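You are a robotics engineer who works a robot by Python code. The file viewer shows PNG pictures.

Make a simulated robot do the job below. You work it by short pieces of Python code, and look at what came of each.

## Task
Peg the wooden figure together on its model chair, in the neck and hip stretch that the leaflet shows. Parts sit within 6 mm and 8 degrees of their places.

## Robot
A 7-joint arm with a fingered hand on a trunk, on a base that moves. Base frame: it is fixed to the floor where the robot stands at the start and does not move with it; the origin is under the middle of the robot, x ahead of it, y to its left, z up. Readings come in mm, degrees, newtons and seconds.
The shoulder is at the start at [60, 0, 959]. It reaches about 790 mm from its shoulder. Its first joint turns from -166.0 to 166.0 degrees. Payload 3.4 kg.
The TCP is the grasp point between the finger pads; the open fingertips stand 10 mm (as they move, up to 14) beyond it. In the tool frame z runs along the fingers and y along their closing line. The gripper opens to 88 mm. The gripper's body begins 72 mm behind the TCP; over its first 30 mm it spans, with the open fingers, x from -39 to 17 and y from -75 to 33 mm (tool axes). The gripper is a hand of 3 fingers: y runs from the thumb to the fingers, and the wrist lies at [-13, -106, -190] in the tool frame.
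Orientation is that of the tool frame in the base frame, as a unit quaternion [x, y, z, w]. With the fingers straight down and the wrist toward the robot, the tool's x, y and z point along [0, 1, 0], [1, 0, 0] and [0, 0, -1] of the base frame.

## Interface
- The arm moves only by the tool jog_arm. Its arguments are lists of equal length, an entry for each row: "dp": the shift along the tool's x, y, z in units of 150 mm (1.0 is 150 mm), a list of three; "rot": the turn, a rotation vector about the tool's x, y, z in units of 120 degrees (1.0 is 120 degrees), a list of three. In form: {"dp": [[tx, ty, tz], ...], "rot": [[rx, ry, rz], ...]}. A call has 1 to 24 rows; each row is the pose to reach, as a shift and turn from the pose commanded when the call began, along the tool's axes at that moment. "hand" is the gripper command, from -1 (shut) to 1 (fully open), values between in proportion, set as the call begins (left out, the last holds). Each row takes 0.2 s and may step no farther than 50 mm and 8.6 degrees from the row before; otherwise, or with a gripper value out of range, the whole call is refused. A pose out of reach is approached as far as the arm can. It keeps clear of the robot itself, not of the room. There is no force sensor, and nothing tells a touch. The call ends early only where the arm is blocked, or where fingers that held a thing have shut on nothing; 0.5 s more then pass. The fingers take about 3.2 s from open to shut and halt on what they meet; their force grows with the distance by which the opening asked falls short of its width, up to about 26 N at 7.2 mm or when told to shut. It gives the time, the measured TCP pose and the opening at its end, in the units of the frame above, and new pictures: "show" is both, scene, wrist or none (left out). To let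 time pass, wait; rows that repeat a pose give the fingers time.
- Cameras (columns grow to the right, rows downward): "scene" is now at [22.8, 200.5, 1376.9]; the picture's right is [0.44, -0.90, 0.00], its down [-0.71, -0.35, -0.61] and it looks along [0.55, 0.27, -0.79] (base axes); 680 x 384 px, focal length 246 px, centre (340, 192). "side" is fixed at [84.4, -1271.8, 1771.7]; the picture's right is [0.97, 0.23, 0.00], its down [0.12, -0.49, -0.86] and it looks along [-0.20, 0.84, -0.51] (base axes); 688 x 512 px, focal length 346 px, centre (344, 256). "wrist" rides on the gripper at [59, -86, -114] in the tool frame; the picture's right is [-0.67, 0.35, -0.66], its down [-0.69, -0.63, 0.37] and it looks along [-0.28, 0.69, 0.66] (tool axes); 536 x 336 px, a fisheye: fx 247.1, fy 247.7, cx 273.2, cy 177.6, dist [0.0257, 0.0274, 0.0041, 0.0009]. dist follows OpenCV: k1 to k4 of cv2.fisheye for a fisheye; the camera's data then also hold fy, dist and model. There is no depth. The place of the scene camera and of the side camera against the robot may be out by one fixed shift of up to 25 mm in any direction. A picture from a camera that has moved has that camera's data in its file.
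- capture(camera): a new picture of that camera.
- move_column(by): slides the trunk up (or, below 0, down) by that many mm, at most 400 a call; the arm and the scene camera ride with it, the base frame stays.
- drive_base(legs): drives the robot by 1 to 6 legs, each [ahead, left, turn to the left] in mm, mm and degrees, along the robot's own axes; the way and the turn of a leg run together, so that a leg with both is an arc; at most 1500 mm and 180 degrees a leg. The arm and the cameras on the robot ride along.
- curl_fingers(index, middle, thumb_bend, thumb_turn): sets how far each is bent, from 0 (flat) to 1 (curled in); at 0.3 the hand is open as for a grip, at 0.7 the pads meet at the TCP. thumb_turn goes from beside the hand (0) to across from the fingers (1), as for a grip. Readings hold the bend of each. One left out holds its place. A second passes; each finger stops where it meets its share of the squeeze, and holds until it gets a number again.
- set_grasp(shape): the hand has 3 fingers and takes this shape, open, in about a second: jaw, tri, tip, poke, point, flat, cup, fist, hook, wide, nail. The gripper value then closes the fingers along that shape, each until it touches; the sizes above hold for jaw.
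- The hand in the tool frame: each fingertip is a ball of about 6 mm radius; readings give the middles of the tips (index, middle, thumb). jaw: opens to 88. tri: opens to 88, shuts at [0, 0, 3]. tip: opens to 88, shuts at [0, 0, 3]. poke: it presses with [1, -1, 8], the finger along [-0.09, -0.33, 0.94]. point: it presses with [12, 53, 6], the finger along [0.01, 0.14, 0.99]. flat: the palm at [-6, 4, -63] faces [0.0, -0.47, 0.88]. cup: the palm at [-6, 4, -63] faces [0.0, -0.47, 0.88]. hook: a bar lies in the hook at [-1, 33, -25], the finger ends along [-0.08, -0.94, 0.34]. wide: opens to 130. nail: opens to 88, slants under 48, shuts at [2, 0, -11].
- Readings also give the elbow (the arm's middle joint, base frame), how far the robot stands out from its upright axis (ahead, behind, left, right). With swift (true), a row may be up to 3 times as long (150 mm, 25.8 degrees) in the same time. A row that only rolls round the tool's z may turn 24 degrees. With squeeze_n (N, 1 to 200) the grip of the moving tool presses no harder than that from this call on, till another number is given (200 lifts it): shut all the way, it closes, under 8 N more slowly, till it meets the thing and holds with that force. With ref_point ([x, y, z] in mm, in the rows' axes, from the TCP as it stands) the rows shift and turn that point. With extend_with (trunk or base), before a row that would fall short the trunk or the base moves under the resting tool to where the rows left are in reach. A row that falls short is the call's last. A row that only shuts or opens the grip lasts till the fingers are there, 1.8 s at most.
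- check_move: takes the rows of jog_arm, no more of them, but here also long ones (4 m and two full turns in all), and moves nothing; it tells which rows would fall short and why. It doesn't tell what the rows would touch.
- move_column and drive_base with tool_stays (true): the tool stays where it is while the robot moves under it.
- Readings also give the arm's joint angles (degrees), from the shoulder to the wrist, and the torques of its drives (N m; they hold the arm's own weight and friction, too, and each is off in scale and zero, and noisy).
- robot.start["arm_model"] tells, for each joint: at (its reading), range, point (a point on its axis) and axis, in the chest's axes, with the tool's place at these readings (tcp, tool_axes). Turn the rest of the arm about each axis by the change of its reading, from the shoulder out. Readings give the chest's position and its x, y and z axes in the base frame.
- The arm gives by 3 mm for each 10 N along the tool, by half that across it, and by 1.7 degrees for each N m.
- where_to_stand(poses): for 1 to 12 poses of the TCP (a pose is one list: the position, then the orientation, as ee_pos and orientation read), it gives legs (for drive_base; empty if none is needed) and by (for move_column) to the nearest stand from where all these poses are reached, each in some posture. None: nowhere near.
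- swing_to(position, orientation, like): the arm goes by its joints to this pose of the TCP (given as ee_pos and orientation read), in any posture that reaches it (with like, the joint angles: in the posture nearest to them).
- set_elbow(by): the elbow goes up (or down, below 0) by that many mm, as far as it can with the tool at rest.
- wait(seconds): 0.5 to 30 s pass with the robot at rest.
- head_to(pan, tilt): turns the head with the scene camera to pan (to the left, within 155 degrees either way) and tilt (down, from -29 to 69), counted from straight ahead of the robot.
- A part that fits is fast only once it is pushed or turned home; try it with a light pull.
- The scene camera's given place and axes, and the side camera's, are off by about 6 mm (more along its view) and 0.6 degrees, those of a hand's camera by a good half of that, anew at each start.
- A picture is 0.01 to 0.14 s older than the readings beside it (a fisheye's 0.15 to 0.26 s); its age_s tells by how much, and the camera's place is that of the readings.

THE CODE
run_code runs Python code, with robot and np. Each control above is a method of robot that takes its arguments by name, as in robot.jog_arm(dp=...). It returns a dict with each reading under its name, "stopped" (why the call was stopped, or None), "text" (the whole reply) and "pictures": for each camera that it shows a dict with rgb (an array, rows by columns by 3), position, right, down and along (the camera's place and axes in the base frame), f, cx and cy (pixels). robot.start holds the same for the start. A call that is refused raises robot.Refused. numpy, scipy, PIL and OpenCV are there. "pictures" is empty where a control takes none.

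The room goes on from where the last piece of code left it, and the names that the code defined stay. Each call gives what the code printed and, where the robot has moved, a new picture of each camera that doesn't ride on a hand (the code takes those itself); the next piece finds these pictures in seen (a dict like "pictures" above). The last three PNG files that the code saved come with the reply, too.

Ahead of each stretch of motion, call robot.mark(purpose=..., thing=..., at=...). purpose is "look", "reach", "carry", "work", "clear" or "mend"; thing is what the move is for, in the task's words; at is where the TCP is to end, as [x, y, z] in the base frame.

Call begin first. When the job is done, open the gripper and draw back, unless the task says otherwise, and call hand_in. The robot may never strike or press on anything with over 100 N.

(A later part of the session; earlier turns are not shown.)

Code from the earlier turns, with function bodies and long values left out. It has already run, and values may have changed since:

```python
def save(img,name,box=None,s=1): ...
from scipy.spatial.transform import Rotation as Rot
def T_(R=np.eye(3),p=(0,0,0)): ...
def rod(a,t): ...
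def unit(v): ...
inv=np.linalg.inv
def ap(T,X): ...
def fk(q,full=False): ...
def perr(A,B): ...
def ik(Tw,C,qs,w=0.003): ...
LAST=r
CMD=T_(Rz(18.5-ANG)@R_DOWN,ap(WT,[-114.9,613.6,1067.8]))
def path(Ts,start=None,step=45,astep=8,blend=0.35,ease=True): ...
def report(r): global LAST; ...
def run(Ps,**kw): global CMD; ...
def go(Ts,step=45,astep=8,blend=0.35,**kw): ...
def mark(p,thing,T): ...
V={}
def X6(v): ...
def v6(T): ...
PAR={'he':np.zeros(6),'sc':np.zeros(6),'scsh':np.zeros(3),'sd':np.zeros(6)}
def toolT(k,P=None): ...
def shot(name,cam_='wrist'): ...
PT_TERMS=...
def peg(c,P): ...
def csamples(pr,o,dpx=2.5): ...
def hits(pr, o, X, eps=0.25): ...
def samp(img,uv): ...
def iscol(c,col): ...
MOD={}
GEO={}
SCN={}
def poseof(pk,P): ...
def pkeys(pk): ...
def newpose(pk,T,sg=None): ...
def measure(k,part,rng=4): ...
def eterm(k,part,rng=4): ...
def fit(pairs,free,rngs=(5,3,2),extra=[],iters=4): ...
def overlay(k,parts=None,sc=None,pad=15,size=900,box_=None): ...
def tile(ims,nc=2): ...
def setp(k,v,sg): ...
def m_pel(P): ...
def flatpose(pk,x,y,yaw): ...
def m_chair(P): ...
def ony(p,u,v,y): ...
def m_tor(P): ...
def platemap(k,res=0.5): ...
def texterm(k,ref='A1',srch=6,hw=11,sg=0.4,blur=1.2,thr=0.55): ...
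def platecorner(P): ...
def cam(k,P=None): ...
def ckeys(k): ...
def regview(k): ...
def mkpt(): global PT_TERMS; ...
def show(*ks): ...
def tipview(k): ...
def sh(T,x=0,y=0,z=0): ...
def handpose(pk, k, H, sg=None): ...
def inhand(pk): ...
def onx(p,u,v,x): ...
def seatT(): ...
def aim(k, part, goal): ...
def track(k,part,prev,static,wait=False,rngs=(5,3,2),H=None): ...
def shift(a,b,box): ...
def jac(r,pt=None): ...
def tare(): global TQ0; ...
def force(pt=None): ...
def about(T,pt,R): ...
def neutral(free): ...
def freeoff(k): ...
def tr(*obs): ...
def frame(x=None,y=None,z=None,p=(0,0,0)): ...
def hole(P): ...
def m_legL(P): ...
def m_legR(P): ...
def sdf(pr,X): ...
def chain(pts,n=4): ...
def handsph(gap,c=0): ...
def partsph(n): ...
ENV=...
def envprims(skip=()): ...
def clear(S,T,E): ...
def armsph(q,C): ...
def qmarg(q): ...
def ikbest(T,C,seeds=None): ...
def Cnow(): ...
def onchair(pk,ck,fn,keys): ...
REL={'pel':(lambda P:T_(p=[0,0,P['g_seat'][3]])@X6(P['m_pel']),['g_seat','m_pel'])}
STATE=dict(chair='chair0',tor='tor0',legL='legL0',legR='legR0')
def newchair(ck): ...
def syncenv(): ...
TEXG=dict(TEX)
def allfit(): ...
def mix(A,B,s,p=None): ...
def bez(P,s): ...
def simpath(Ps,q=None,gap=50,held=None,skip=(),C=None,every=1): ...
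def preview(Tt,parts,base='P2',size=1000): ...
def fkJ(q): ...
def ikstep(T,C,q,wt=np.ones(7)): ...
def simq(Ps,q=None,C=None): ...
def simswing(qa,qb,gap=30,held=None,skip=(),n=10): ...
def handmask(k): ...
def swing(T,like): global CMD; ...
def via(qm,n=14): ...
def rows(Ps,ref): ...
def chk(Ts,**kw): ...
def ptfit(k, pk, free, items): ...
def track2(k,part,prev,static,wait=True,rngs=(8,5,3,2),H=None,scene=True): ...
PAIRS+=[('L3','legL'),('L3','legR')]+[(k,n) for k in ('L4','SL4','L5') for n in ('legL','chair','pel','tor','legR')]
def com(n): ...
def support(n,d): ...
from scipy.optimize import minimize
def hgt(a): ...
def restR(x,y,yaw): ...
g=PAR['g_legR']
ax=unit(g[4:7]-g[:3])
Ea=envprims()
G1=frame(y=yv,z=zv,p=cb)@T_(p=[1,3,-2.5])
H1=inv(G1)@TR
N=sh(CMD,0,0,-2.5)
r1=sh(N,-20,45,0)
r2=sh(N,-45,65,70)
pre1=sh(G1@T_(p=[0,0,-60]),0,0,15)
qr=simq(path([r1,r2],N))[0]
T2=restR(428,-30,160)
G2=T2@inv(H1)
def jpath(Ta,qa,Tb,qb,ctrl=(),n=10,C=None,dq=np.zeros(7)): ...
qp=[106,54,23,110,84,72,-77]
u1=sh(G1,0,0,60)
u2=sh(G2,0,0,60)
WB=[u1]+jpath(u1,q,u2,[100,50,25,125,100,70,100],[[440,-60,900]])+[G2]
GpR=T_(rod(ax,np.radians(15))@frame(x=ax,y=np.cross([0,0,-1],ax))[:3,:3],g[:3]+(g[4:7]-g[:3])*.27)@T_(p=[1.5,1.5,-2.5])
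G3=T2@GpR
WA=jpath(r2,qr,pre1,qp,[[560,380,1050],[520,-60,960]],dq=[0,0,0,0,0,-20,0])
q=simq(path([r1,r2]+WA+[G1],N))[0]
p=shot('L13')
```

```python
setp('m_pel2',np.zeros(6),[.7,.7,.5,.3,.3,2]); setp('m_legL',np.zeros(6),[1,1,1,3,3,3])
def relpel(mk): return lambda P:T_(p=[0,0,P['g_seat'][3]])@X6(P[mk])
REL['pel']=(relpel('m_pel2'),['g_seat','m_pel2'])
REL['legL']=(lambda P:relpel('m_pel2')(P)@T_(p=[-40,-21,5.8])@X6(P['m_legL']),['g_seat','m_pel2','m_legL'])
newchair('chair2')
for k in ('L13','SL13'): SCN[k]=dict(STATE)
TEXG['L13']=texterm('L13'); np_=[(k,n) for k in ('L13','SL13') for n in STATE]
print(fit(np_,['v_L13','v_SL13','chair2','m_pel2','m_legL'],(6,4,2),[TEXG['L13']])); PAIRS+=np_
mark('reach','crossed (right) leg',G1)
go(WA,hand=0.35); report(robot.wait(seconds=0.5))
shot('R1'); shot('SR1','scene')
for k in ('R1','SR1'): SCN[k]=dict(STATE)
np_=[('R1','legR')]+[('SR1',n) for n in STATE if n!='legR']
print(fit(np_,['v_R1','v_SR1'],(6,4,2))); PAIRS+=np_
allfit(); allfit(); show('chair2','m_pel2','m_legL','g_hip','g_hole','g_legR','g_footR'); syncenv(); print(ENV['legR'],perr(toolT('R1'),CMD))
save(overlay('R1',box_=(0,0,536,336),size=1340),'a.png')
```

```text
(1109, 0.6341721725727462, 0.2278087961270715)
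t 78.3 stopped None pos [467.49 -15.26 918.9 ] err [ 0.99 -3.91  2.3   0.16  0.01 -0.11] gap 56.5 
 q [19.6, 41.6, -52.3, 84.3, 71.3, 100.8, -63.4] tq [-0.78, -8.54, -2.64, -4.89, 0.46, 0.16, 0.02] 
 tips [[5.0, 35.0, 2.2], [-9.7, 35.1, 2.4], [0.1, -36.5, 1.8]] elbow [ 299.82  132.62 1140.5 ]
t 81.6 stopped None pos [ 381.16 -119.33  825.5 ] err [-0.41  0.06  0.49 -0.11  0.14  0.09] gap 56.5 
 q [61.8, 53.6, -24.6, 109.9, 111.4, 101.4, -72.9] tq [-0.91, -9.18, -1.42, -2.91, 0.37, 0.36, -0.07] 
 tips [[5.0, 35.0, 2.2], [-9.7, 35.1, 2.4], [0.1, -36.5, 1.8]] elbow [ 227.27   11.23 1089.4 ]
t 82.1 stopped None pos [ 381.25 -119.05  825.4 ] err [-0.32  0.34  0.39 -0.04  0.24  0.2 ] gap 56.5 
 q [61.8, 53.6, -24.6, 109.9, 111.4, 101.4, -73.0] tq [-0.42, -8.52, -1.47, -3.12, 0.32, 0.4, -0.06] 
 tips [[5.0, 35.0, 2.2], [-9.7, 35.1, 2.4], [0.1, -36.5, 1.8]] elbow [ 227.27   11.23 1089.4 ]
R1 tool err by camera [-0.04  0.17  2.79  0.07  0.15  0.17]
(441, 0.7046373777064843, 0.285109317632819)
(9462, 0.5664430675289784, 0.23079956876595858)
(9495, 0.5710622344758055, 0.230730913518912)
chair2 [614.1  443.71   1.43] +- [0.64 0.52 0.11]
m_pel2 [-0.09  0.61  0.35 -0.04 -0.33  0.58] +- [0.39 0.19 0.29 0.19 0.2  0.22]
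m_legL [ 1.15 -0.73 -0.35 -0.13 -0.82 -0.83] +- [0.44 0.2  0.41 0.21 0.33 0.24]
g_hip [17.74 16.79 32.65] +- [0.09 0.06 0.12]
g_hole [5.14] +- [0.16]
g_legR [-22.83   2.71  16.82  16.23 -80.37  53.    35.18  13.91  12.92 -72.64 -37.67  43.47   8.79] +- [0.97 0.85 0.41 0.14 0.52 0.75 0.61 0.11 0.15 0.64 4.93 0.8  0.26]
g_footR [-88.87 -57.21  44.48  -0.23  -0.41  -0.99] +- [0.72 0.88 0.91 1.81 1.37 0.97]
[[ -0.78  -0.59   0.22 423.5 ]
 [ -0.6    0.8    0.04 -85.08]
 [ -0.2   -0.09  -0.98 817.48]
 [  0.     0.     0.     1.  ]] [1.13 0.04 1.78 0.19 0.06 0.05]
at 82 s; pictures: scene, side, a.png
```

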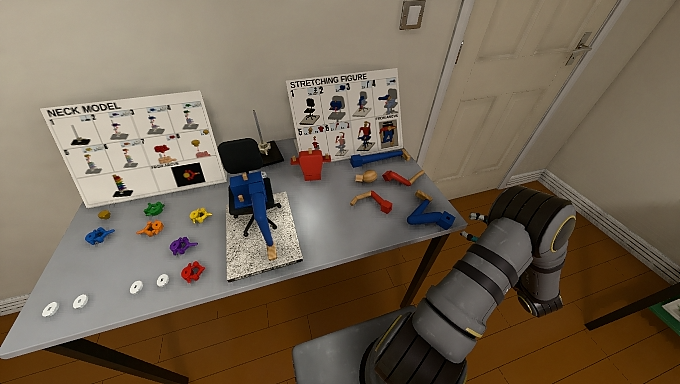

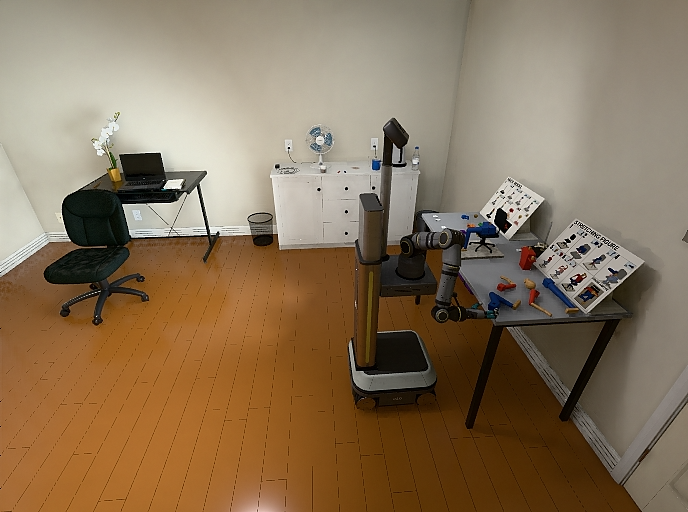

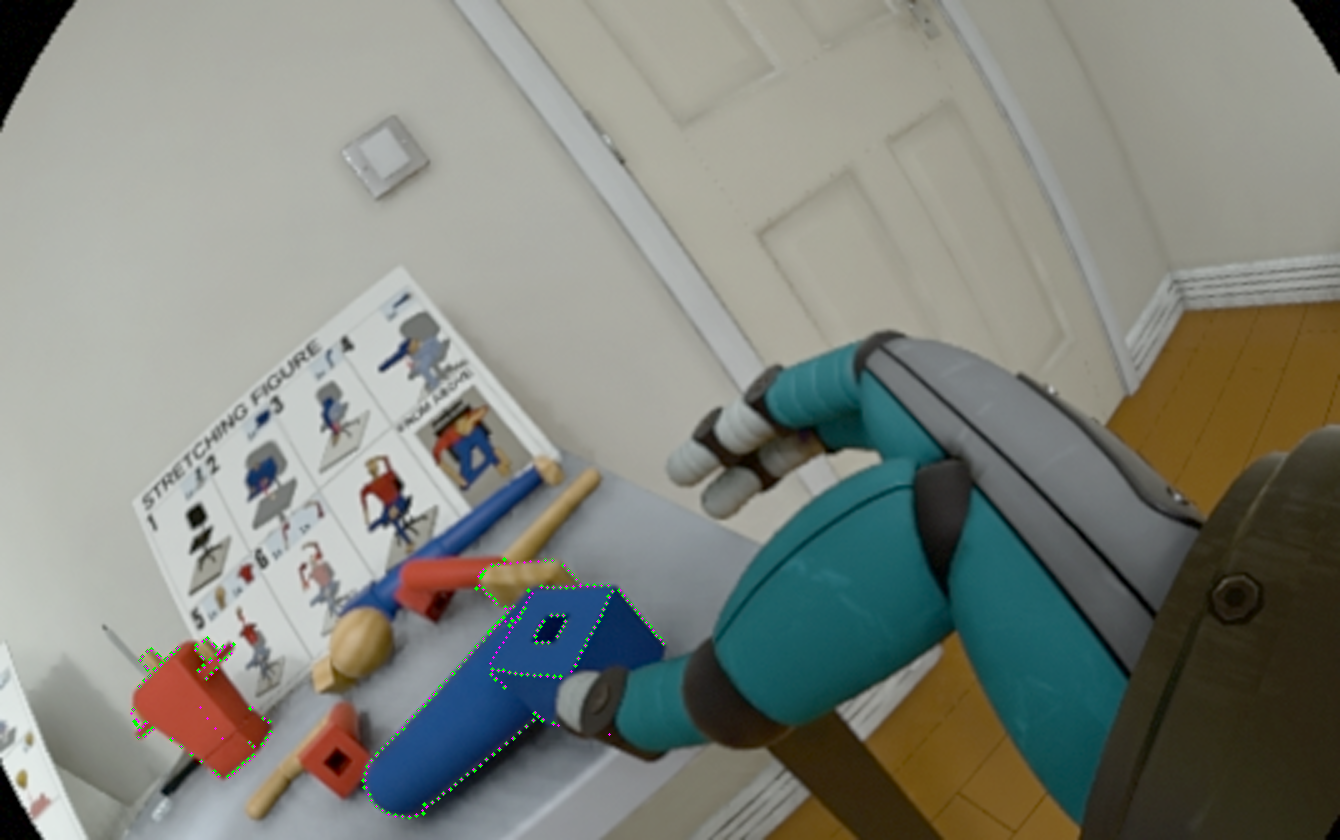

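```python
TR=ENV['legR']; cb=ap(TR,[-4,0,15.5])
yv=-TR[:3,1]; zv=unit(np.cross([0,0,1],yv)); zv=rod(yv,np.radians(-5))@zv
G1=frame(y=yv,z=zv,p=cb)@T_(p=[1,2.5,-2.5]); H1=inv(G1)@TR; G1c=sh(G1,-0.8,0,-1.5)
go([G1c@T_(p=[0,0,-25]),G1c],step=25)
run([CMD],hand=-1,squeeze_n=22)
mark('carry','crossed (right) leg',G2)
go([sh(CMD,0,0,60)],step=30)
Tp=track('R2','legR','R1',['tor'],H=H1,rngs=(10,7,4,2))
save(overlay('R2',box_=(0,0,536,336),size=1340),'a.png')
```

```text
t 83.4 stopped None pos [430.03 -85.28 803.2 ] err [ 1.39  0.06  0.1   0.07  0.2  -0.13] gap 56.5 
 q [57.1, 55.2, -19.3, 112.6, 116.4, 97.6, -78.2] tq [-0.43, -8.68, -1.05, -3.0, 0.35, 0.37, -0.04] 
 tips [[5.0, 35.0, 2.2], [-9.7, 35.1, 2.4], [0.1, -36.5, 1.8]] elbow [ 246.43   16.98 1081.8 ]
t 85.6 stopped None pos [430.06 -85.5  803.1 ] err [ 1.42 -0.16 -0.    0.07  0.2  -0.13] gap 24.4 
 q [57.1, 55.2, -19.3, 112.6, 116.3, 97.6, -78.2] tq [-0.62, -9.12, -1.17, -2.92, 0.24, 0.49, 0.01] 
 tips [[6.6, 19.2, 2.6], [-8.6, 19.1, 2.7], [-1.0, -22.0, 2.2]] elbow [ 246.43   16.98 1081.8 ]
t 86.8 stopped None pos [429.92 -86.61 862.3 ] err [ 1.28 -1.27 -0.8  -0.06  0.01 -0.11] gap 24.0 
 q [55.7, 43.3, -21.6, 117.8, 113.7, 95.0, -72.6] tq [-0.01, -8.74, -1.04, -4.0, 0.47, 0.65, 0.1] 
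 tips [[6.3, 17.5, 3.2], [-8.6, 19.1, 2.7], [-1.0, -22.0, 2.2]] elbow [ 232.37   42.67 1124.4 ]
R2 tool err by camera [ 1.03 -1.71  0.09 -0.09  0.06 -0.17]
part fit (197, 0.7882289192321332, 0.574182308238768) slip [-1.26  0.04 -1.1   1.18  4.36 -0.75] sd [0.18 0.19 0.16 0.13 0.11 0.14] 
view fit (79, 0.590759168379398, 0.33554679459806863) tool err [ 0.67 -2.   -0.22 -0.12  0.06 -0.23] sd [0.99 0.98 1.03 0.12 0.12 0.12]
at 87 s; pictures: scene, side, a.png
```

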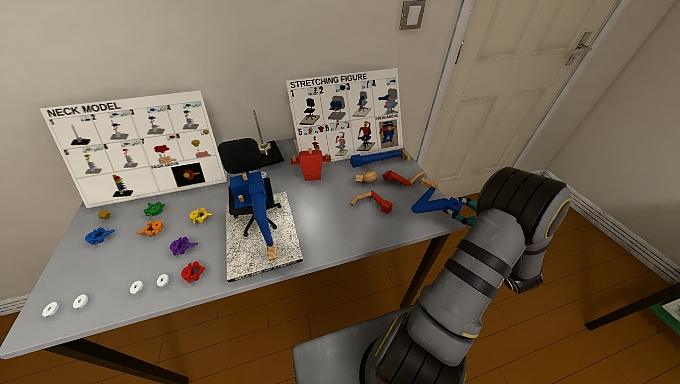

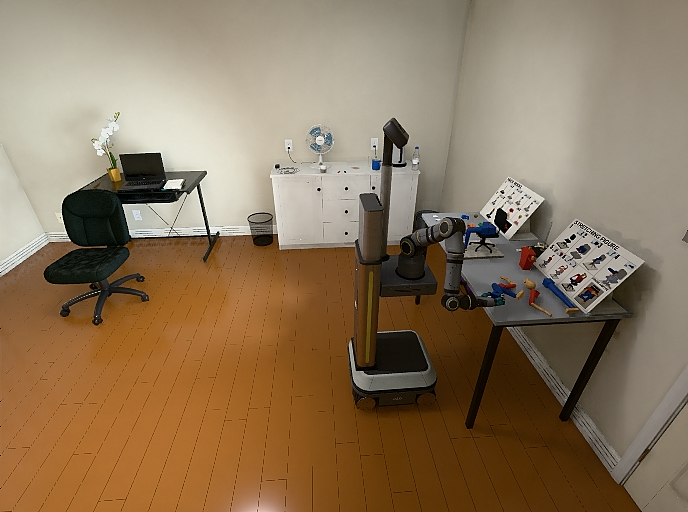

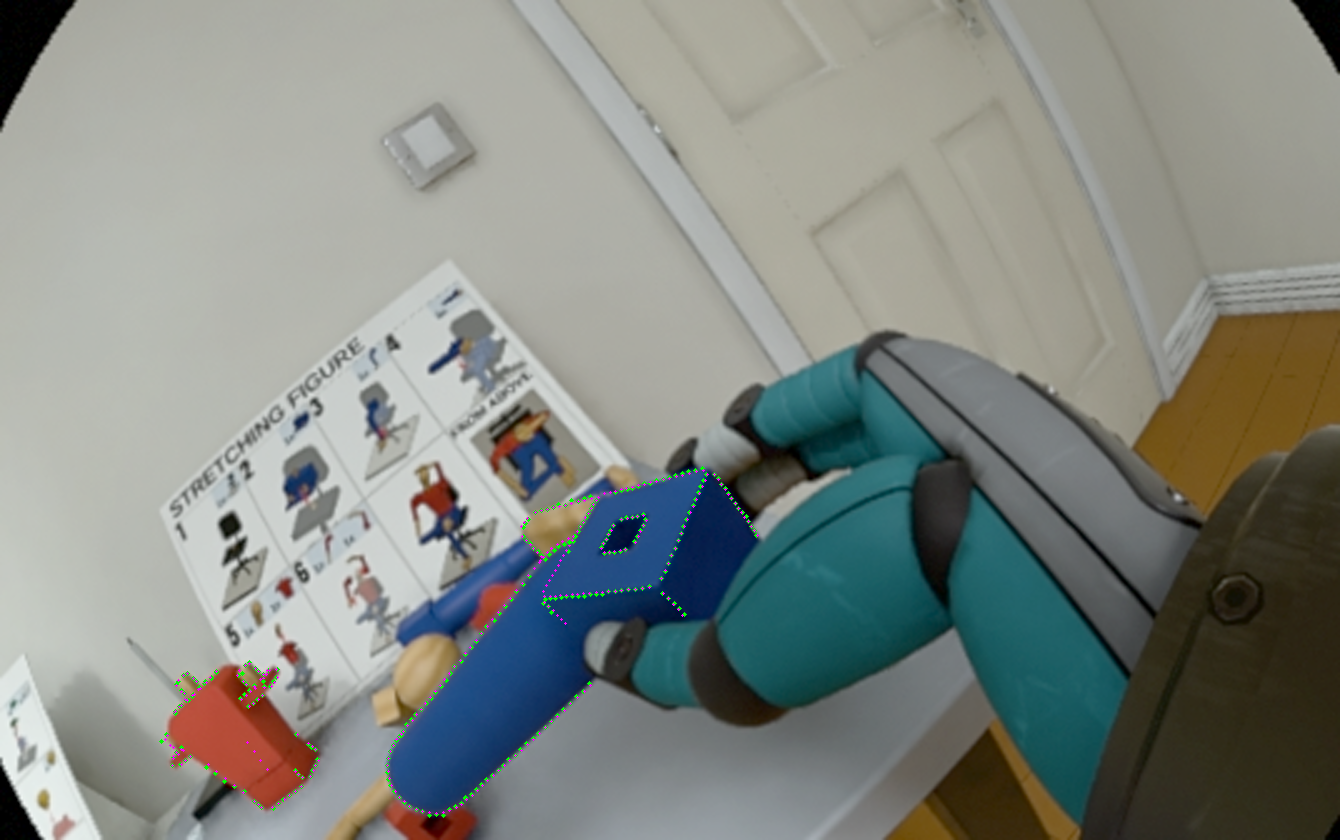

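```python
SR=partsph('legR'); cR,_=com('legR'); r_=minimize(hgt,[-.3,.0],method='Nelder-Mead'); dn=unit([*r_.x,-1]); v=SR[:,:3]@dn+SR[:,3]; hrest=v.max(); Rrest=Rot.align_vectors([[0,0,-1]],[dn])[0].as_matrix()
T2=restR(428,-30,160); G2=T2@inv(H1); u2=sh(G2,0,0,35)
WB=jpath(CMD,LAST['joint angles'],u2,[51,45,-21,126,100,102,102],[[440,-50,915]])
simpath(path(WB),None,25,('legR',inhand('legR_R2')),['legR'],every=4)
if chk(WB+[G2]):
    go(WB,astep=8.4)
    Tp=track('R3','legR','R2',['tor'],H=H1,rngs=(10,7,4,2))
    print(v6(inv(T2)@Tp)); save(overlay('R3',box_=(0,0,536,336),size=1340),'a.png')
```

```text
0 [429. -84. 865.] [ 56.  43. -21. 119. 113.  95. -68.] 0.0 hand (58.3, 'room') arm (165.3, 'room') ('part', (57.6, 'room'))
4 [432. -72. 878.] [ 57.  41. -19. 121. 109.  94. -39.] 0.0 hand (46.8, 'room') arm (162.0, 'room') ('part', (68.3, 'room'))
8 [434. -62. 883.] [ 58.  39. -16. 124. 106.  93. -10.] 0.0 hand (38.2, 'room') arm (160.8, 'room') ('part', (73.4, 'room'))
12 [435. -52. 881.] [ 58.  37. -15. 128. 103.  93.  19.] 0.0 hand (35.1, 'room') arm (162.2, 'room') ('part', (75.7, 'room'))
16 [434. -43. 872.] [ 59.  35. -14. 131. 100.  92.  49.] 0.0 hand (36.0, 'room') arm (164.9, 'room') ('part', (65.2, 'room'))
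20 [432. -35. 856.] [ 60.  34. -13. 131.  97.  93.  80.] 0.0 hand (40.1, 'room') arm (166.4, 'room') ('part', (55.2, 'room'))
24 [430. -28. 836.] [ 60.  36. -13. 130.  94.  94. 107.] 0.0 hand (42.3, 'room') arm (164.1, 'room') ('part', (35.5, 'room'))
26 rows: every row is in reach
t 92.0 stopped None pos [431.4  -26.72 839.3 ] err [ 1.58  1.29  2.89 -0.09  0.13 -0.  ] gap 24.1 
 q [60.5, 35.2, -12.1, 129.6, 94.0, 92.8, 107.9] tq [-0.65, -7.44, -0.51, -2.92, 0.24, 0.54, -0.09] 
 tips [[4.4, 18.1, 2.5], [-8.6, 19.1, 2.7], [-1.2, -21.5, 1.2]] elbow [ 213.12   59.31 1153.5 ]
R3 tool err by camera [ 1.27  0.72  0.63 -0.14  0.21  0.07]
part fit (172, 0.9736150568493751, 0.475403697177357) slip [ 1.84 -0.17 -0.18 -0.85 -3.8   0.03] sd [0.18 0.22 0.19 0.12 0.09 0.14] 
view fit (45, 0.9563469115188844, 0.4451317848340731) tool err [ 1.11  0.43  1.63 -0.36  0.01 -0.03] sd [1.   1.   1.16 0.11 0.11 0.17]
[13.59 -0.72 34.53 -0.54 -3.69 -0.12]
at 92 s; pictures: scene, side, a.png
```

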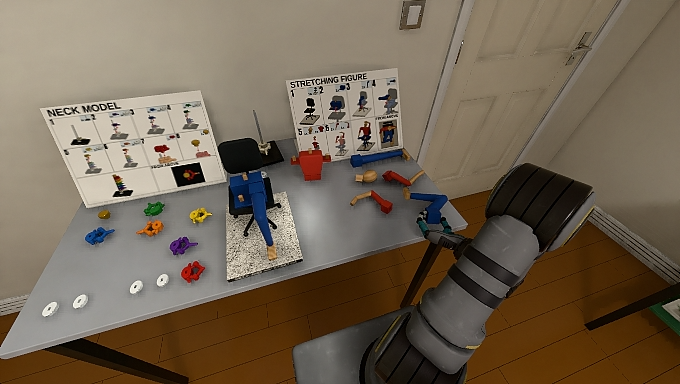

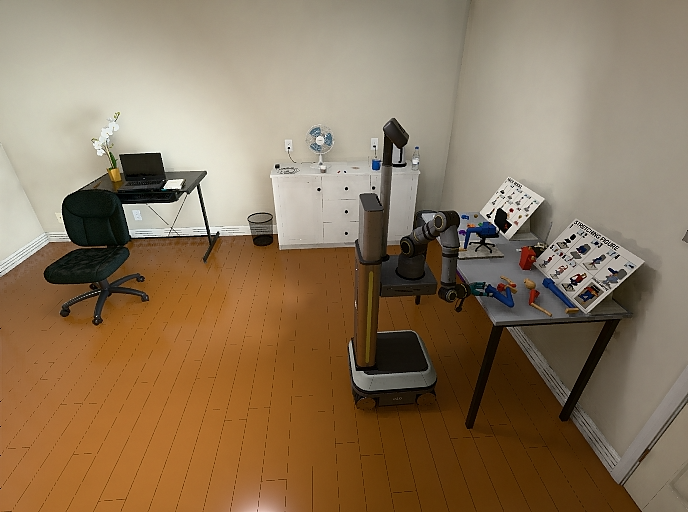

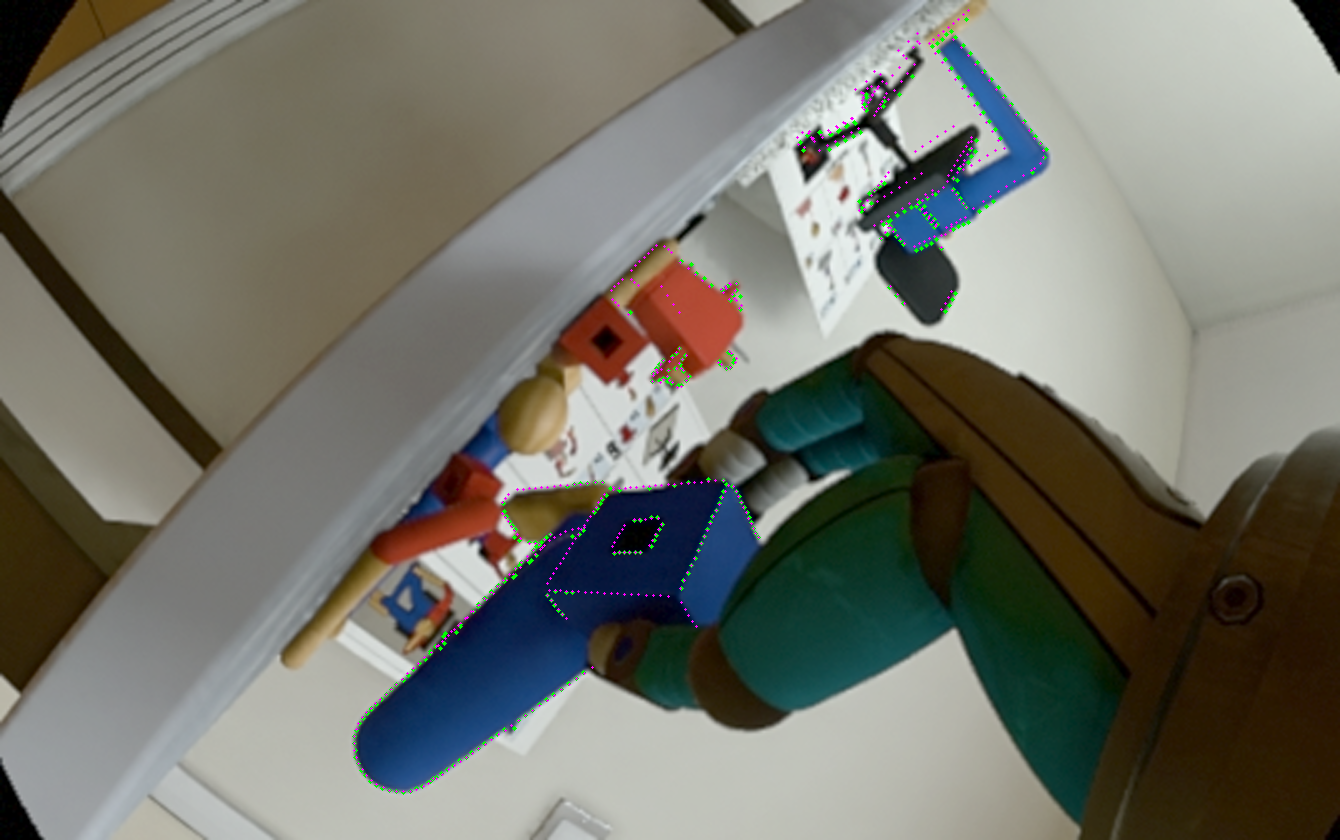

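```python
G2c=sh(G2,-1,0,-1.5); ENV['legR']=T2
g=PAR['g_legR']; ax=unit(g[4:7]-g[:3])
GpR=T_(rod(ax,np.radians(15))@frame(x=ax,y=np.cross([0,0,-1],ax))[:3,:3],g[:3]+(g[4:7]-g[:3])*.27)@T_(p=[1.5,1.5,-2.5])
G3=T2@GpR; pre3=G3@T_(p=[0,0,-50]); r1=sh(G2c@T_(p=[0,0,-15]),0,0,45)
q=simq(path([G2c,r1]))[0]
WA=[r1]+jpath(r1,q,pre3,[35,35,-5,85,0,80,117],[[430,-40,865]],n=5)
simpath(path(WA,G2c),q,50,every=2)
if chk([G2c]+WA+[G3]):
    go([G2c],step=15)
    mark('clear','crossed (right) leg',r1)
    run([CMD],hand=0.15)
    mark('reach','crossed (right) leg',G3)
    go(WA); report(robot.wait(seconds=.5))
    newpose('legR1',T2); STATE['legR']='legR1'
    shot('R4'); SCN['R4']=dict(STATE)
    print(fit([('R4','legR')],['legR1'],(10,6,4,2)),PAR['legR1'])
    save(overlay('R4',box_=(0,0,536,336),size=1340),'a.png')
```

```text
0 [421. -25. 825.] [ 62.  38. -13. 130.  93.  94. 105.] 0.0 hand (5.2, 'legR') arm (162.5, 'legR') 
2 [417. -25. 848.] [ 61.  34. -15. 123.  81.  96. 112.] 0.0 hand (14.5, 'legR') arm (173.2, 'legR') 
4 [420. -29. 851.] [ 59.  37. -16. 110.  69. 100. 118.] 0.0 hand (13.5, 'legR') arm (162.3, 'room') 
6 [424. -33. 853.] [ 56.  41. -16.  97.  59. 104. 121.] 0.0 hand (12.5, 'legR') arm (154.2, 'room') 
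8 [428. -36. 855.] [ 52.  44. -16.  85.  49. 108. 123.] 0.0 hand (12.7, 'legR') arm (158.7, 'room') 
10 [432. -40. 856.] [ 48.  47. -17.  74.  39. 111. 123.] 0.0 hand (11.4, 'legR') arm (176.2, 'room') 
12 [436. -44. 856.] [ 43.  49. -18.  66.  29. 112. 121.] 0.0 hand (9.9, 'legR') arm (187.4, 'legR') 
14 [440. -48. 855.] [ 37.  48. -19.  63.  18. 110. 118.] 0.0 hand (10.0, 'legR') arm (193.9, 'legR') 
16 [445. -52. 854.] [ 30.  46. -21.  64.   8. 105. 116.] 0.0 hand (16.9, 'legR') arm (202.3, 'legR') 
18 [450. -57. 852.] [ 22.  42. -23.  71.  -2.  95. 116.] 0.0 hand (19.9, 'legR') arm (203.4, 'legR') 
20 [456. -61. 849.] [ 13.  38. -25.  80. -13.  84. 119.] 0.0 hand (26.0, 'legR') arm (188.3, 'legR') 
21 [457. -62. 849.] [ 11.  37. -26.  83. -16.  82. 121.] 0.0 hand (27.8, 'legR') arm (184.2, 'legR') 
24 rows: every row is in reach
t 93.5 stopped None pos [431.32 -27.96 801.1 ] err [ 2.5   0.05  1.19 -0.3   0.03  0.  ] gap 24.1 
 q [61.4, 43.6, -11.1, 126.4, 94.9, 93.6, 102.8] tq [-0.13, -7.34, -0.53, -2.4, 0.2, 0.55, -0.11] 
 tips [[4.4, 18.1, 2.5], [-8.6, 19.1, 2.7], [-1.2, -21.5, 1.2]] elbow [ 223.22   34.05 1124.7 ]
t 94.8 stopped None pos [431.56 -27.51 800.7 ] err [ 2.75  0.5   0.79  0.31 -0.18 -0.02] gap 50.6 
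 q [61.5, 43.8, -10.9, 126.3, 95.0, 93.9, 103.0] tq [-0.43, -7.55, -0.42, -2.44, 0.12, 0.46, -0.03] 
 tips [[5.3, 30.8, 3.7], [-8.8, 31.1, 3.4], [0.6, -33.1, 2.7]] elbow [ 223.8    35.54 1121.  ]
t 100.4 stopped None pos [458.04 -62.62 850.8 ] err [ 1.   -0.13  2.02  0.14 -0.33  0.14] gap 50.0 
 q [10.7, 37.4, -26.4, 81.8, -14.9, 81.8, 119.7] tq [-0.13, -9.05, -1.74, -5.41, -0.58, 0.04, -0.03] 
 tips [[5.3, 30.8, 3.7], [-8.8, 31.1, 3.4], [0.5, -32.5, 1.9]] elbow [ 301.61  170.47 1147.5 ]
t 100.9 stopped None pos [458.01 -62.72 850.9 ] err [ 0.97 -0.23  2.12  0.14 -0.33  0.14] gap 50.0 
 q [10.7, 37.4, -26.4, 81.8, -14.9, 81.8, 119.7] tq [-0.32, -8.52, -1.69, -5.71, -0.54, 0.09, 0.02] 
 tips [[5.3, 30.8, 3.7], [-8.8, 31.1, 3.4], [0.5, -32.5, 1.9]] elbow [ 301.61  170.47 1147.5 ]
R4 tool err by camera [ 0.52 -1.02  0.83  0.03 -0.26  0.06]
(130, 0.7568530508831574, 0.47981774163687585) [-2.63 -3.54  1.65 -2.67  0.86 -0.01]
at 101 s; pictures: scene, side, a.png
```

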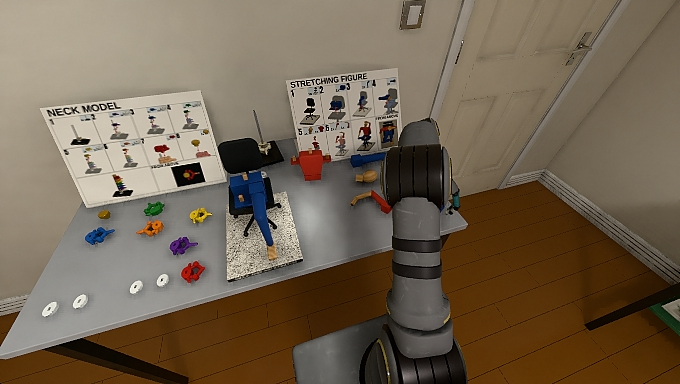

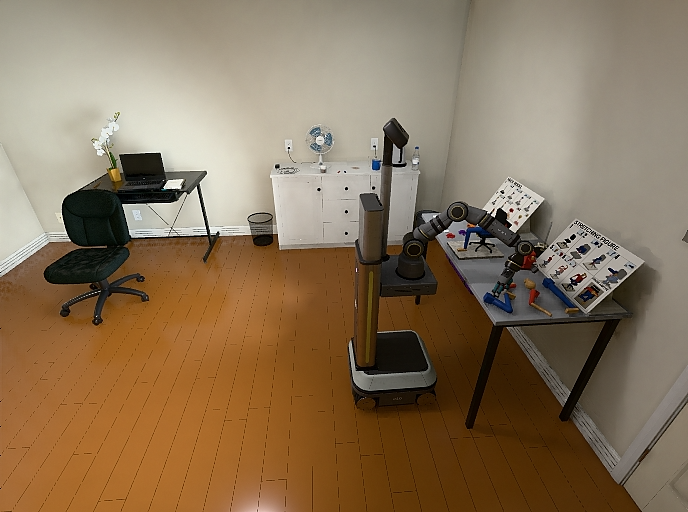

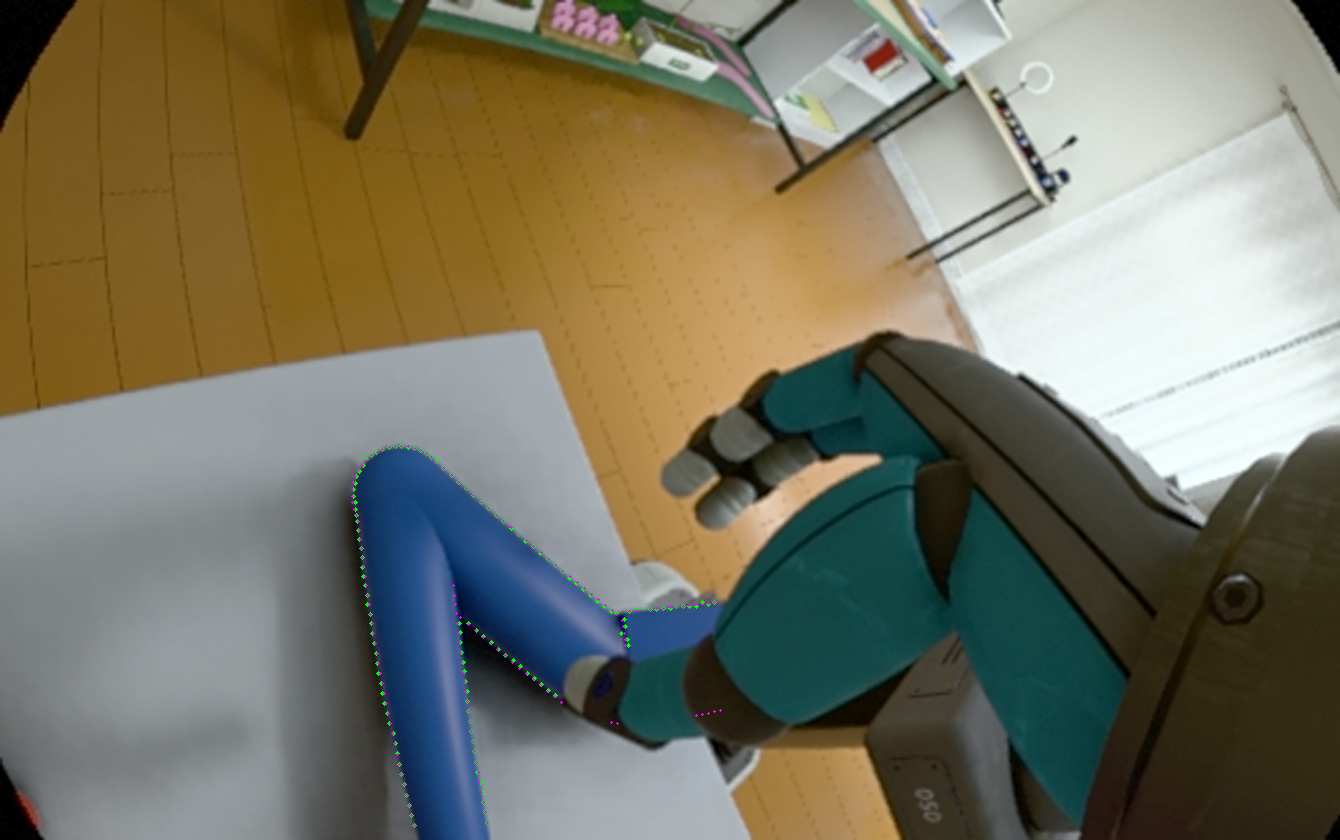

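```python
shot('DR4','side'); SCN['DR4']=dict(STATE)
def restterm(n,pk,groups,sg=0.6):
    def fn(P):
        T=poseof(pk,P); qs=MOD[n](P); out=[]
        for gi in groups:
            q=qs[gi]
            z=ap(T,q['v'])[:,2].min() if q['t']=='hex' else (ap(T,q['c'])[2]-np.linalg.norm((T[:3,:3]@q['M'])[2]))
            out.append((z-P['zt'][0])/sg)
        return np.array(out)
    return fn,pkeys(pk)|set(GEO[n])|{'zt'}
print(restterm('legR','legR1',[0,2,4],1)[0](PAR),restterm('legR','legR0',[0,2,4],1)[0](PAR),restterm('legL','legL0',[0,2,4],1)[0](PAR))
PT_TERMS+=[restterm('legR','legR1',[0,2,4]),restterm('legR','legR0',[0,2,4]),restterm('legL','legL0',[0,2,4])]
PAIRS+=[('R2','legR'),('R3','legR'),('R4','legR'),('DR4','legR'),('R1','tor'),('R2','tor'),('R3','tor'),('R3','legL')]
allfit(); allfit(); show('zt','g_hip','g_hole','g_legR','g_footR','legR1','g_foot'); syncenv(); print(perr(toolT('R4'),CMD))
g=PAR['g_legR']; ax=unit(g[4:7]-g[:3]); ME=[('me',np.eye(4),MOD['legR'](PAR))]; E0=envprims(['legR']); goalR=ENV['pel']@T_(p=[-40,21,5.8])
GpR=T_(rod(ax,np.radians(17))@frame(x=ax,y=np.cross([0,0,-1],ax))[:3,:3],g[:3]+(g[4:7]-g[:3])*.26)@T_(p=[1,1.5,-2])
G3=ENV['legR']@GpR; S=handsph(44); PUT=goalR@GpR
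print([clear(S,GpR@T_(p=[0,0,-d]),ME) for d in (0,10,20,30)],clear(S,G3,E0),clear(S,PUT,E0))
print('finger to block',(sdf(ME[0][2][0],ap(GpR,handsph(26,-1.5)[:,:3]))-S[:,3]).min(),'shin',(sdf(ME[0][2][3],ap(GpR,S[:,:3]))-S[:,3]).min())
u1=sh(G3,0,0,60); q=simq(path([G3,u1]))[0]; b2=sh(PUT,-12,5,45)
WB=[u1]+jpath(u1,q,b2,[-15,28,15,78,9,65,-30],[[460,0,1000],[470,350,1040]])
simpath(path(WB,G3),q,25,('legR',inv(GpR)),['legR'],every=3); chk([G3]+WB+[PUT])
save(preview(sh(PUT,0,0,20),dict(legR=sh(goalR,0,0,20),pel=ENV['pel'],chair=ENV['chair'],legL=ENV['legL']),'R2'),'a.png')
```

```text
[ 2.39 -0.42  4.71] [-0.3  -0.48  0.18] [-0.18 -0.53 -0.23]
(10260, 0.5692670875518704, 0.23280360439811115)
(10263, 0.5779618683654039, 0.23499718122884852)
zt [780.69] +- [0.5]
g_hip [17.69 16.81 32.64] +- [0.07 0.05 0.11]
g_hole [5.27] +- [0.08]
g_legR [-24.65   3.07  17.1   15.97 -81.66  51.97  34.22  13.69  13.14 -72.87 -37.76  42.49   8.96] +- [0.5  0.44 0.21 0.07 0.32 0.42 0.36 0.06 0.1  0.57 4.92 0.58 0.24]
g_footR [-88.93 -58.95  43.32   0.29  -0.47   0.19] +- [0.49 0.51 0.46 1.55 0.82 0.75]
legR1 [-2.83 -2.02 -0.59  0.05  1.34 -0.74] +- [1.   1.29 0.79 0.47 0.43 0.35]
g_foot [26.25 10.58  5.56] +- [0.24 0.1  0.19]
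[ 0.59 -1.12 -0.41 -0.03 -0.33  0.06]
[(3.6, 'me', [0.0, -31.0, -8.0]), (5.6, 'me', [0.0, -28.0, 3.0]), (10.3, 'me', [0.0, -28.0, 3.0]), (13.8, 'me', [-9.0, 28.0, 3.0])] (5.0, 'room', [6.0, 28.0, 3.0]) (11.0, 'chair', [-9.0, 28.0, 3.0])
finger to block 3.949235755464594 shin 3.628995976596171
0 [461. -59. 824.] [ 11.  38. -25.  85. -13.  77. 122.] 0.0 hand (32.6, 'room') arm (200.9, 'room') ('part', (25.8, 'room'))
3 [461. -36. 892.] [ 12.  27. -23.  86. -15.  81. 103.] 0.0 hand (98.2, 'room') arm (267.7, 'room') ('part', (88.7, 'room'))
6 [462.  11. 932.] [ 12.  18. -18.  89. -14.  83.  83.] 0.0 hand (134.7, 'room') arm (267.7, 'room') ('part', (124.4, 'room'))
9 [465.  72. 963.] [ 10.  10. -13.  92. -11.  84.  65.] 0.0 hand (163.2, 'room') arm (267.7, 'room') ('part', (155.8, 'room'))
12 [469. 144. 985.] [ 6.  6. -8. 93. -6. 85. 50.] 0.0 hand (184.3, 'room') arm (267.7, 'room') ('part', (182.2, 'room'))
15 [475. 221. 999.] [ 2.  4. -2. 92. -1. 85. 36.] 0.0 hand (187.2, 'legL') arm (267.7, 'room') ('part', (142.6, 'legL'))
18 [ 483.  299. 1005.] [-3.  6.  3. 89.  4. 82. 23.] 0.0 hand (115.9, 'legL') arm (267.7, 'room') ('part', (80.8, 'legL'))
21 [ 494.  373. 1003.] [-7. 11.  9. 84.  8. 78.  9.] 0.0 hand (56.4, 'legL') arm (248.0, 'legL') ('part', (57.3, 'legL'))
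24 [508. 439. 992.] [-10.  19.  15.  77.  10.  74.  -8.] 0.0 hand (37.9, 'legL') arm (221.7, 'legL') ('part', (22.4, 'legL'))
27 [521. 485. 977.] [-11.  26.  19.  71.  11.  70. -23.] 0.0 hand (52.9, 'legL') arm (197.6, 'pel') ('part', (17.9, 'pel'))
31 rows: every row is in reach
at 101 s; pictures: scene, side, a.png
```

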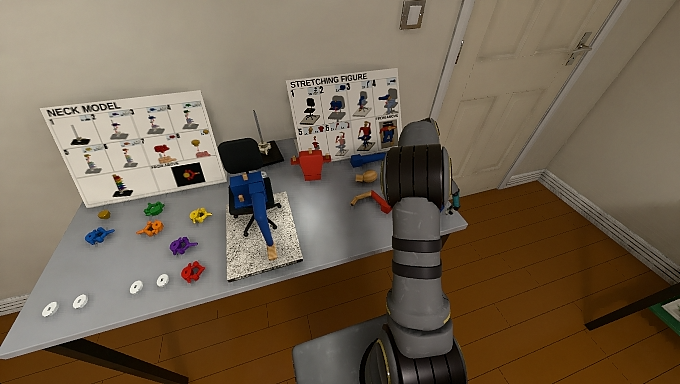

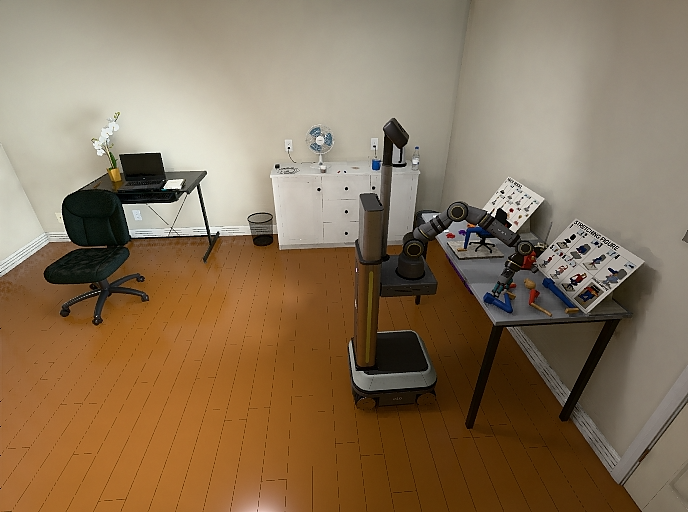

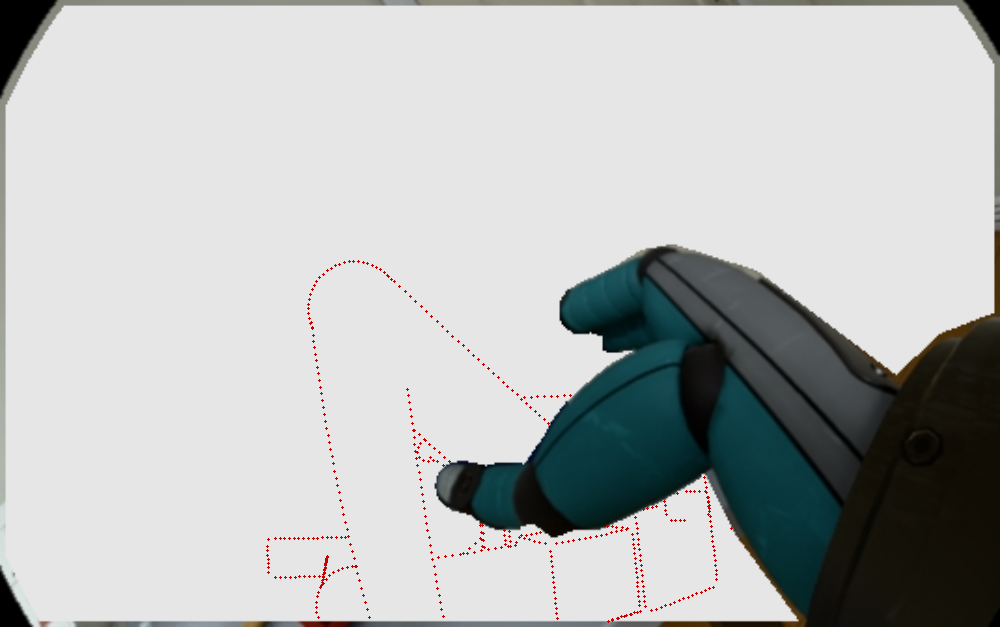

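```python
G3c=sh(G3,-0.8,0.8,0)
go([G3c@T_(p=[0,0,-35]),G3c],step=18,hand=0.0)
shot('R5'); SCN['R5']=dict(STATE); print(fit([('R5','legR')],['v_R5'],(5,3,2)),perr(toolT('R5'),G3))
run([CMD],hand=-1,squeeze_n=12)
mark('carry','crossed (right) leg',PUT)
go([sh(CMD,0,0,50)],step=25)
Tp=track('R6','legR','R5',['legR'],H=inv(GpR),rngs=(10,7,4,2)); print(ap(inv(inhand('legR_R6')),V['R6']['tips']))
save(tile([overlay(k,box_=(120,100,420,336),size=900) for k in ('R5','R6')]),'a.png')
```

```text
t 102.2 stopped None pos [459.51 -58.37 799.7 ] err [-0.51  0.01  2.44  0.03  0.27 -0.03] gap 43.9 
 q [11.3, 40.9, -25.3, 85.7, -12.2, 73.6, 122.3] tq [-0.31, -8.84, -1.74, -5.0, -0.48, 0.03, 0.01] 
 tips [[4.9, 27.0, 3.9], [-8.9, 27.8, 2.6], [0.3, -29.0, 1.8]] elbow [ 315.09  167.32 1136.9 ]
R5 tool err by camera [-0.14 -0.14  0.42 -0.05  0.04 -0.12]
(140, 0.5709713602703029, 0.2876632318776112) [-1.36 -0.28  1.18 -0.16 -0.02 -0.05]
t 104.0 stopped None pos [459.38 -58.43 799.5 ] err [-0.63 -0.06  2.24  0.05  0.11 -0.07] gap 23.8 
 q [11.3, 40.8, -25.3, 85.8, -12.2, 73.5, 122.4] tq [-0.37, -9.2, -1.62, -4.79, -0.34, 0.09, -0.01] 
 tips [[5.1, 17.0, 2.8], [-8.4, 16.8, 2.6], [0.6, -20.7, 2.0]] elbow [ 315.09  167.32 1136.9 ]
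t 105.2 stopped None pos [460.71 -58.54 847.6 ] err [ 0.7  -0.17  0.34  0.03  0.27 -0.03] gap 23.4 
 q [10.4, 36.1, -26.6, 83.7, -13.2, 79.8, 120.0] tq [-0.17, -9.27, -1.8, -6.34, -0.62, 0.14, -0.04] 
 tips [[5.1, 17.0, 2.8], [-8.4, 16.8, 2.6], [0.6, -20.7, 2.0]] elbow [ 303.24  171.31 1150.1 ]
R6 tool err by camera [-2.02  0.67 -0.89  0.06  0.14 -0.03]
part fit (147, 0.5837422831756757, 0.38261877800137434) slip [-1.04 -2.05  1.74 -0.12 -1.51 -0.29] sd [0.14 0.26 0.23 0.58 0.18 0.07] 
view fit (147, 0.5684759669318955, 0.41163003652992225) tool err [-2.02  0.67 -0.89  0.06  0.14 -0.03] sd [1.2 1.2 1.2 0.2 0.2 0.2]
[[-32.39  35.65  16.08]
 [-22.48  27.    13.04]
 [-49.95   3.79  26.97]]
at 105 s; pictures: scene, side, a.png
```

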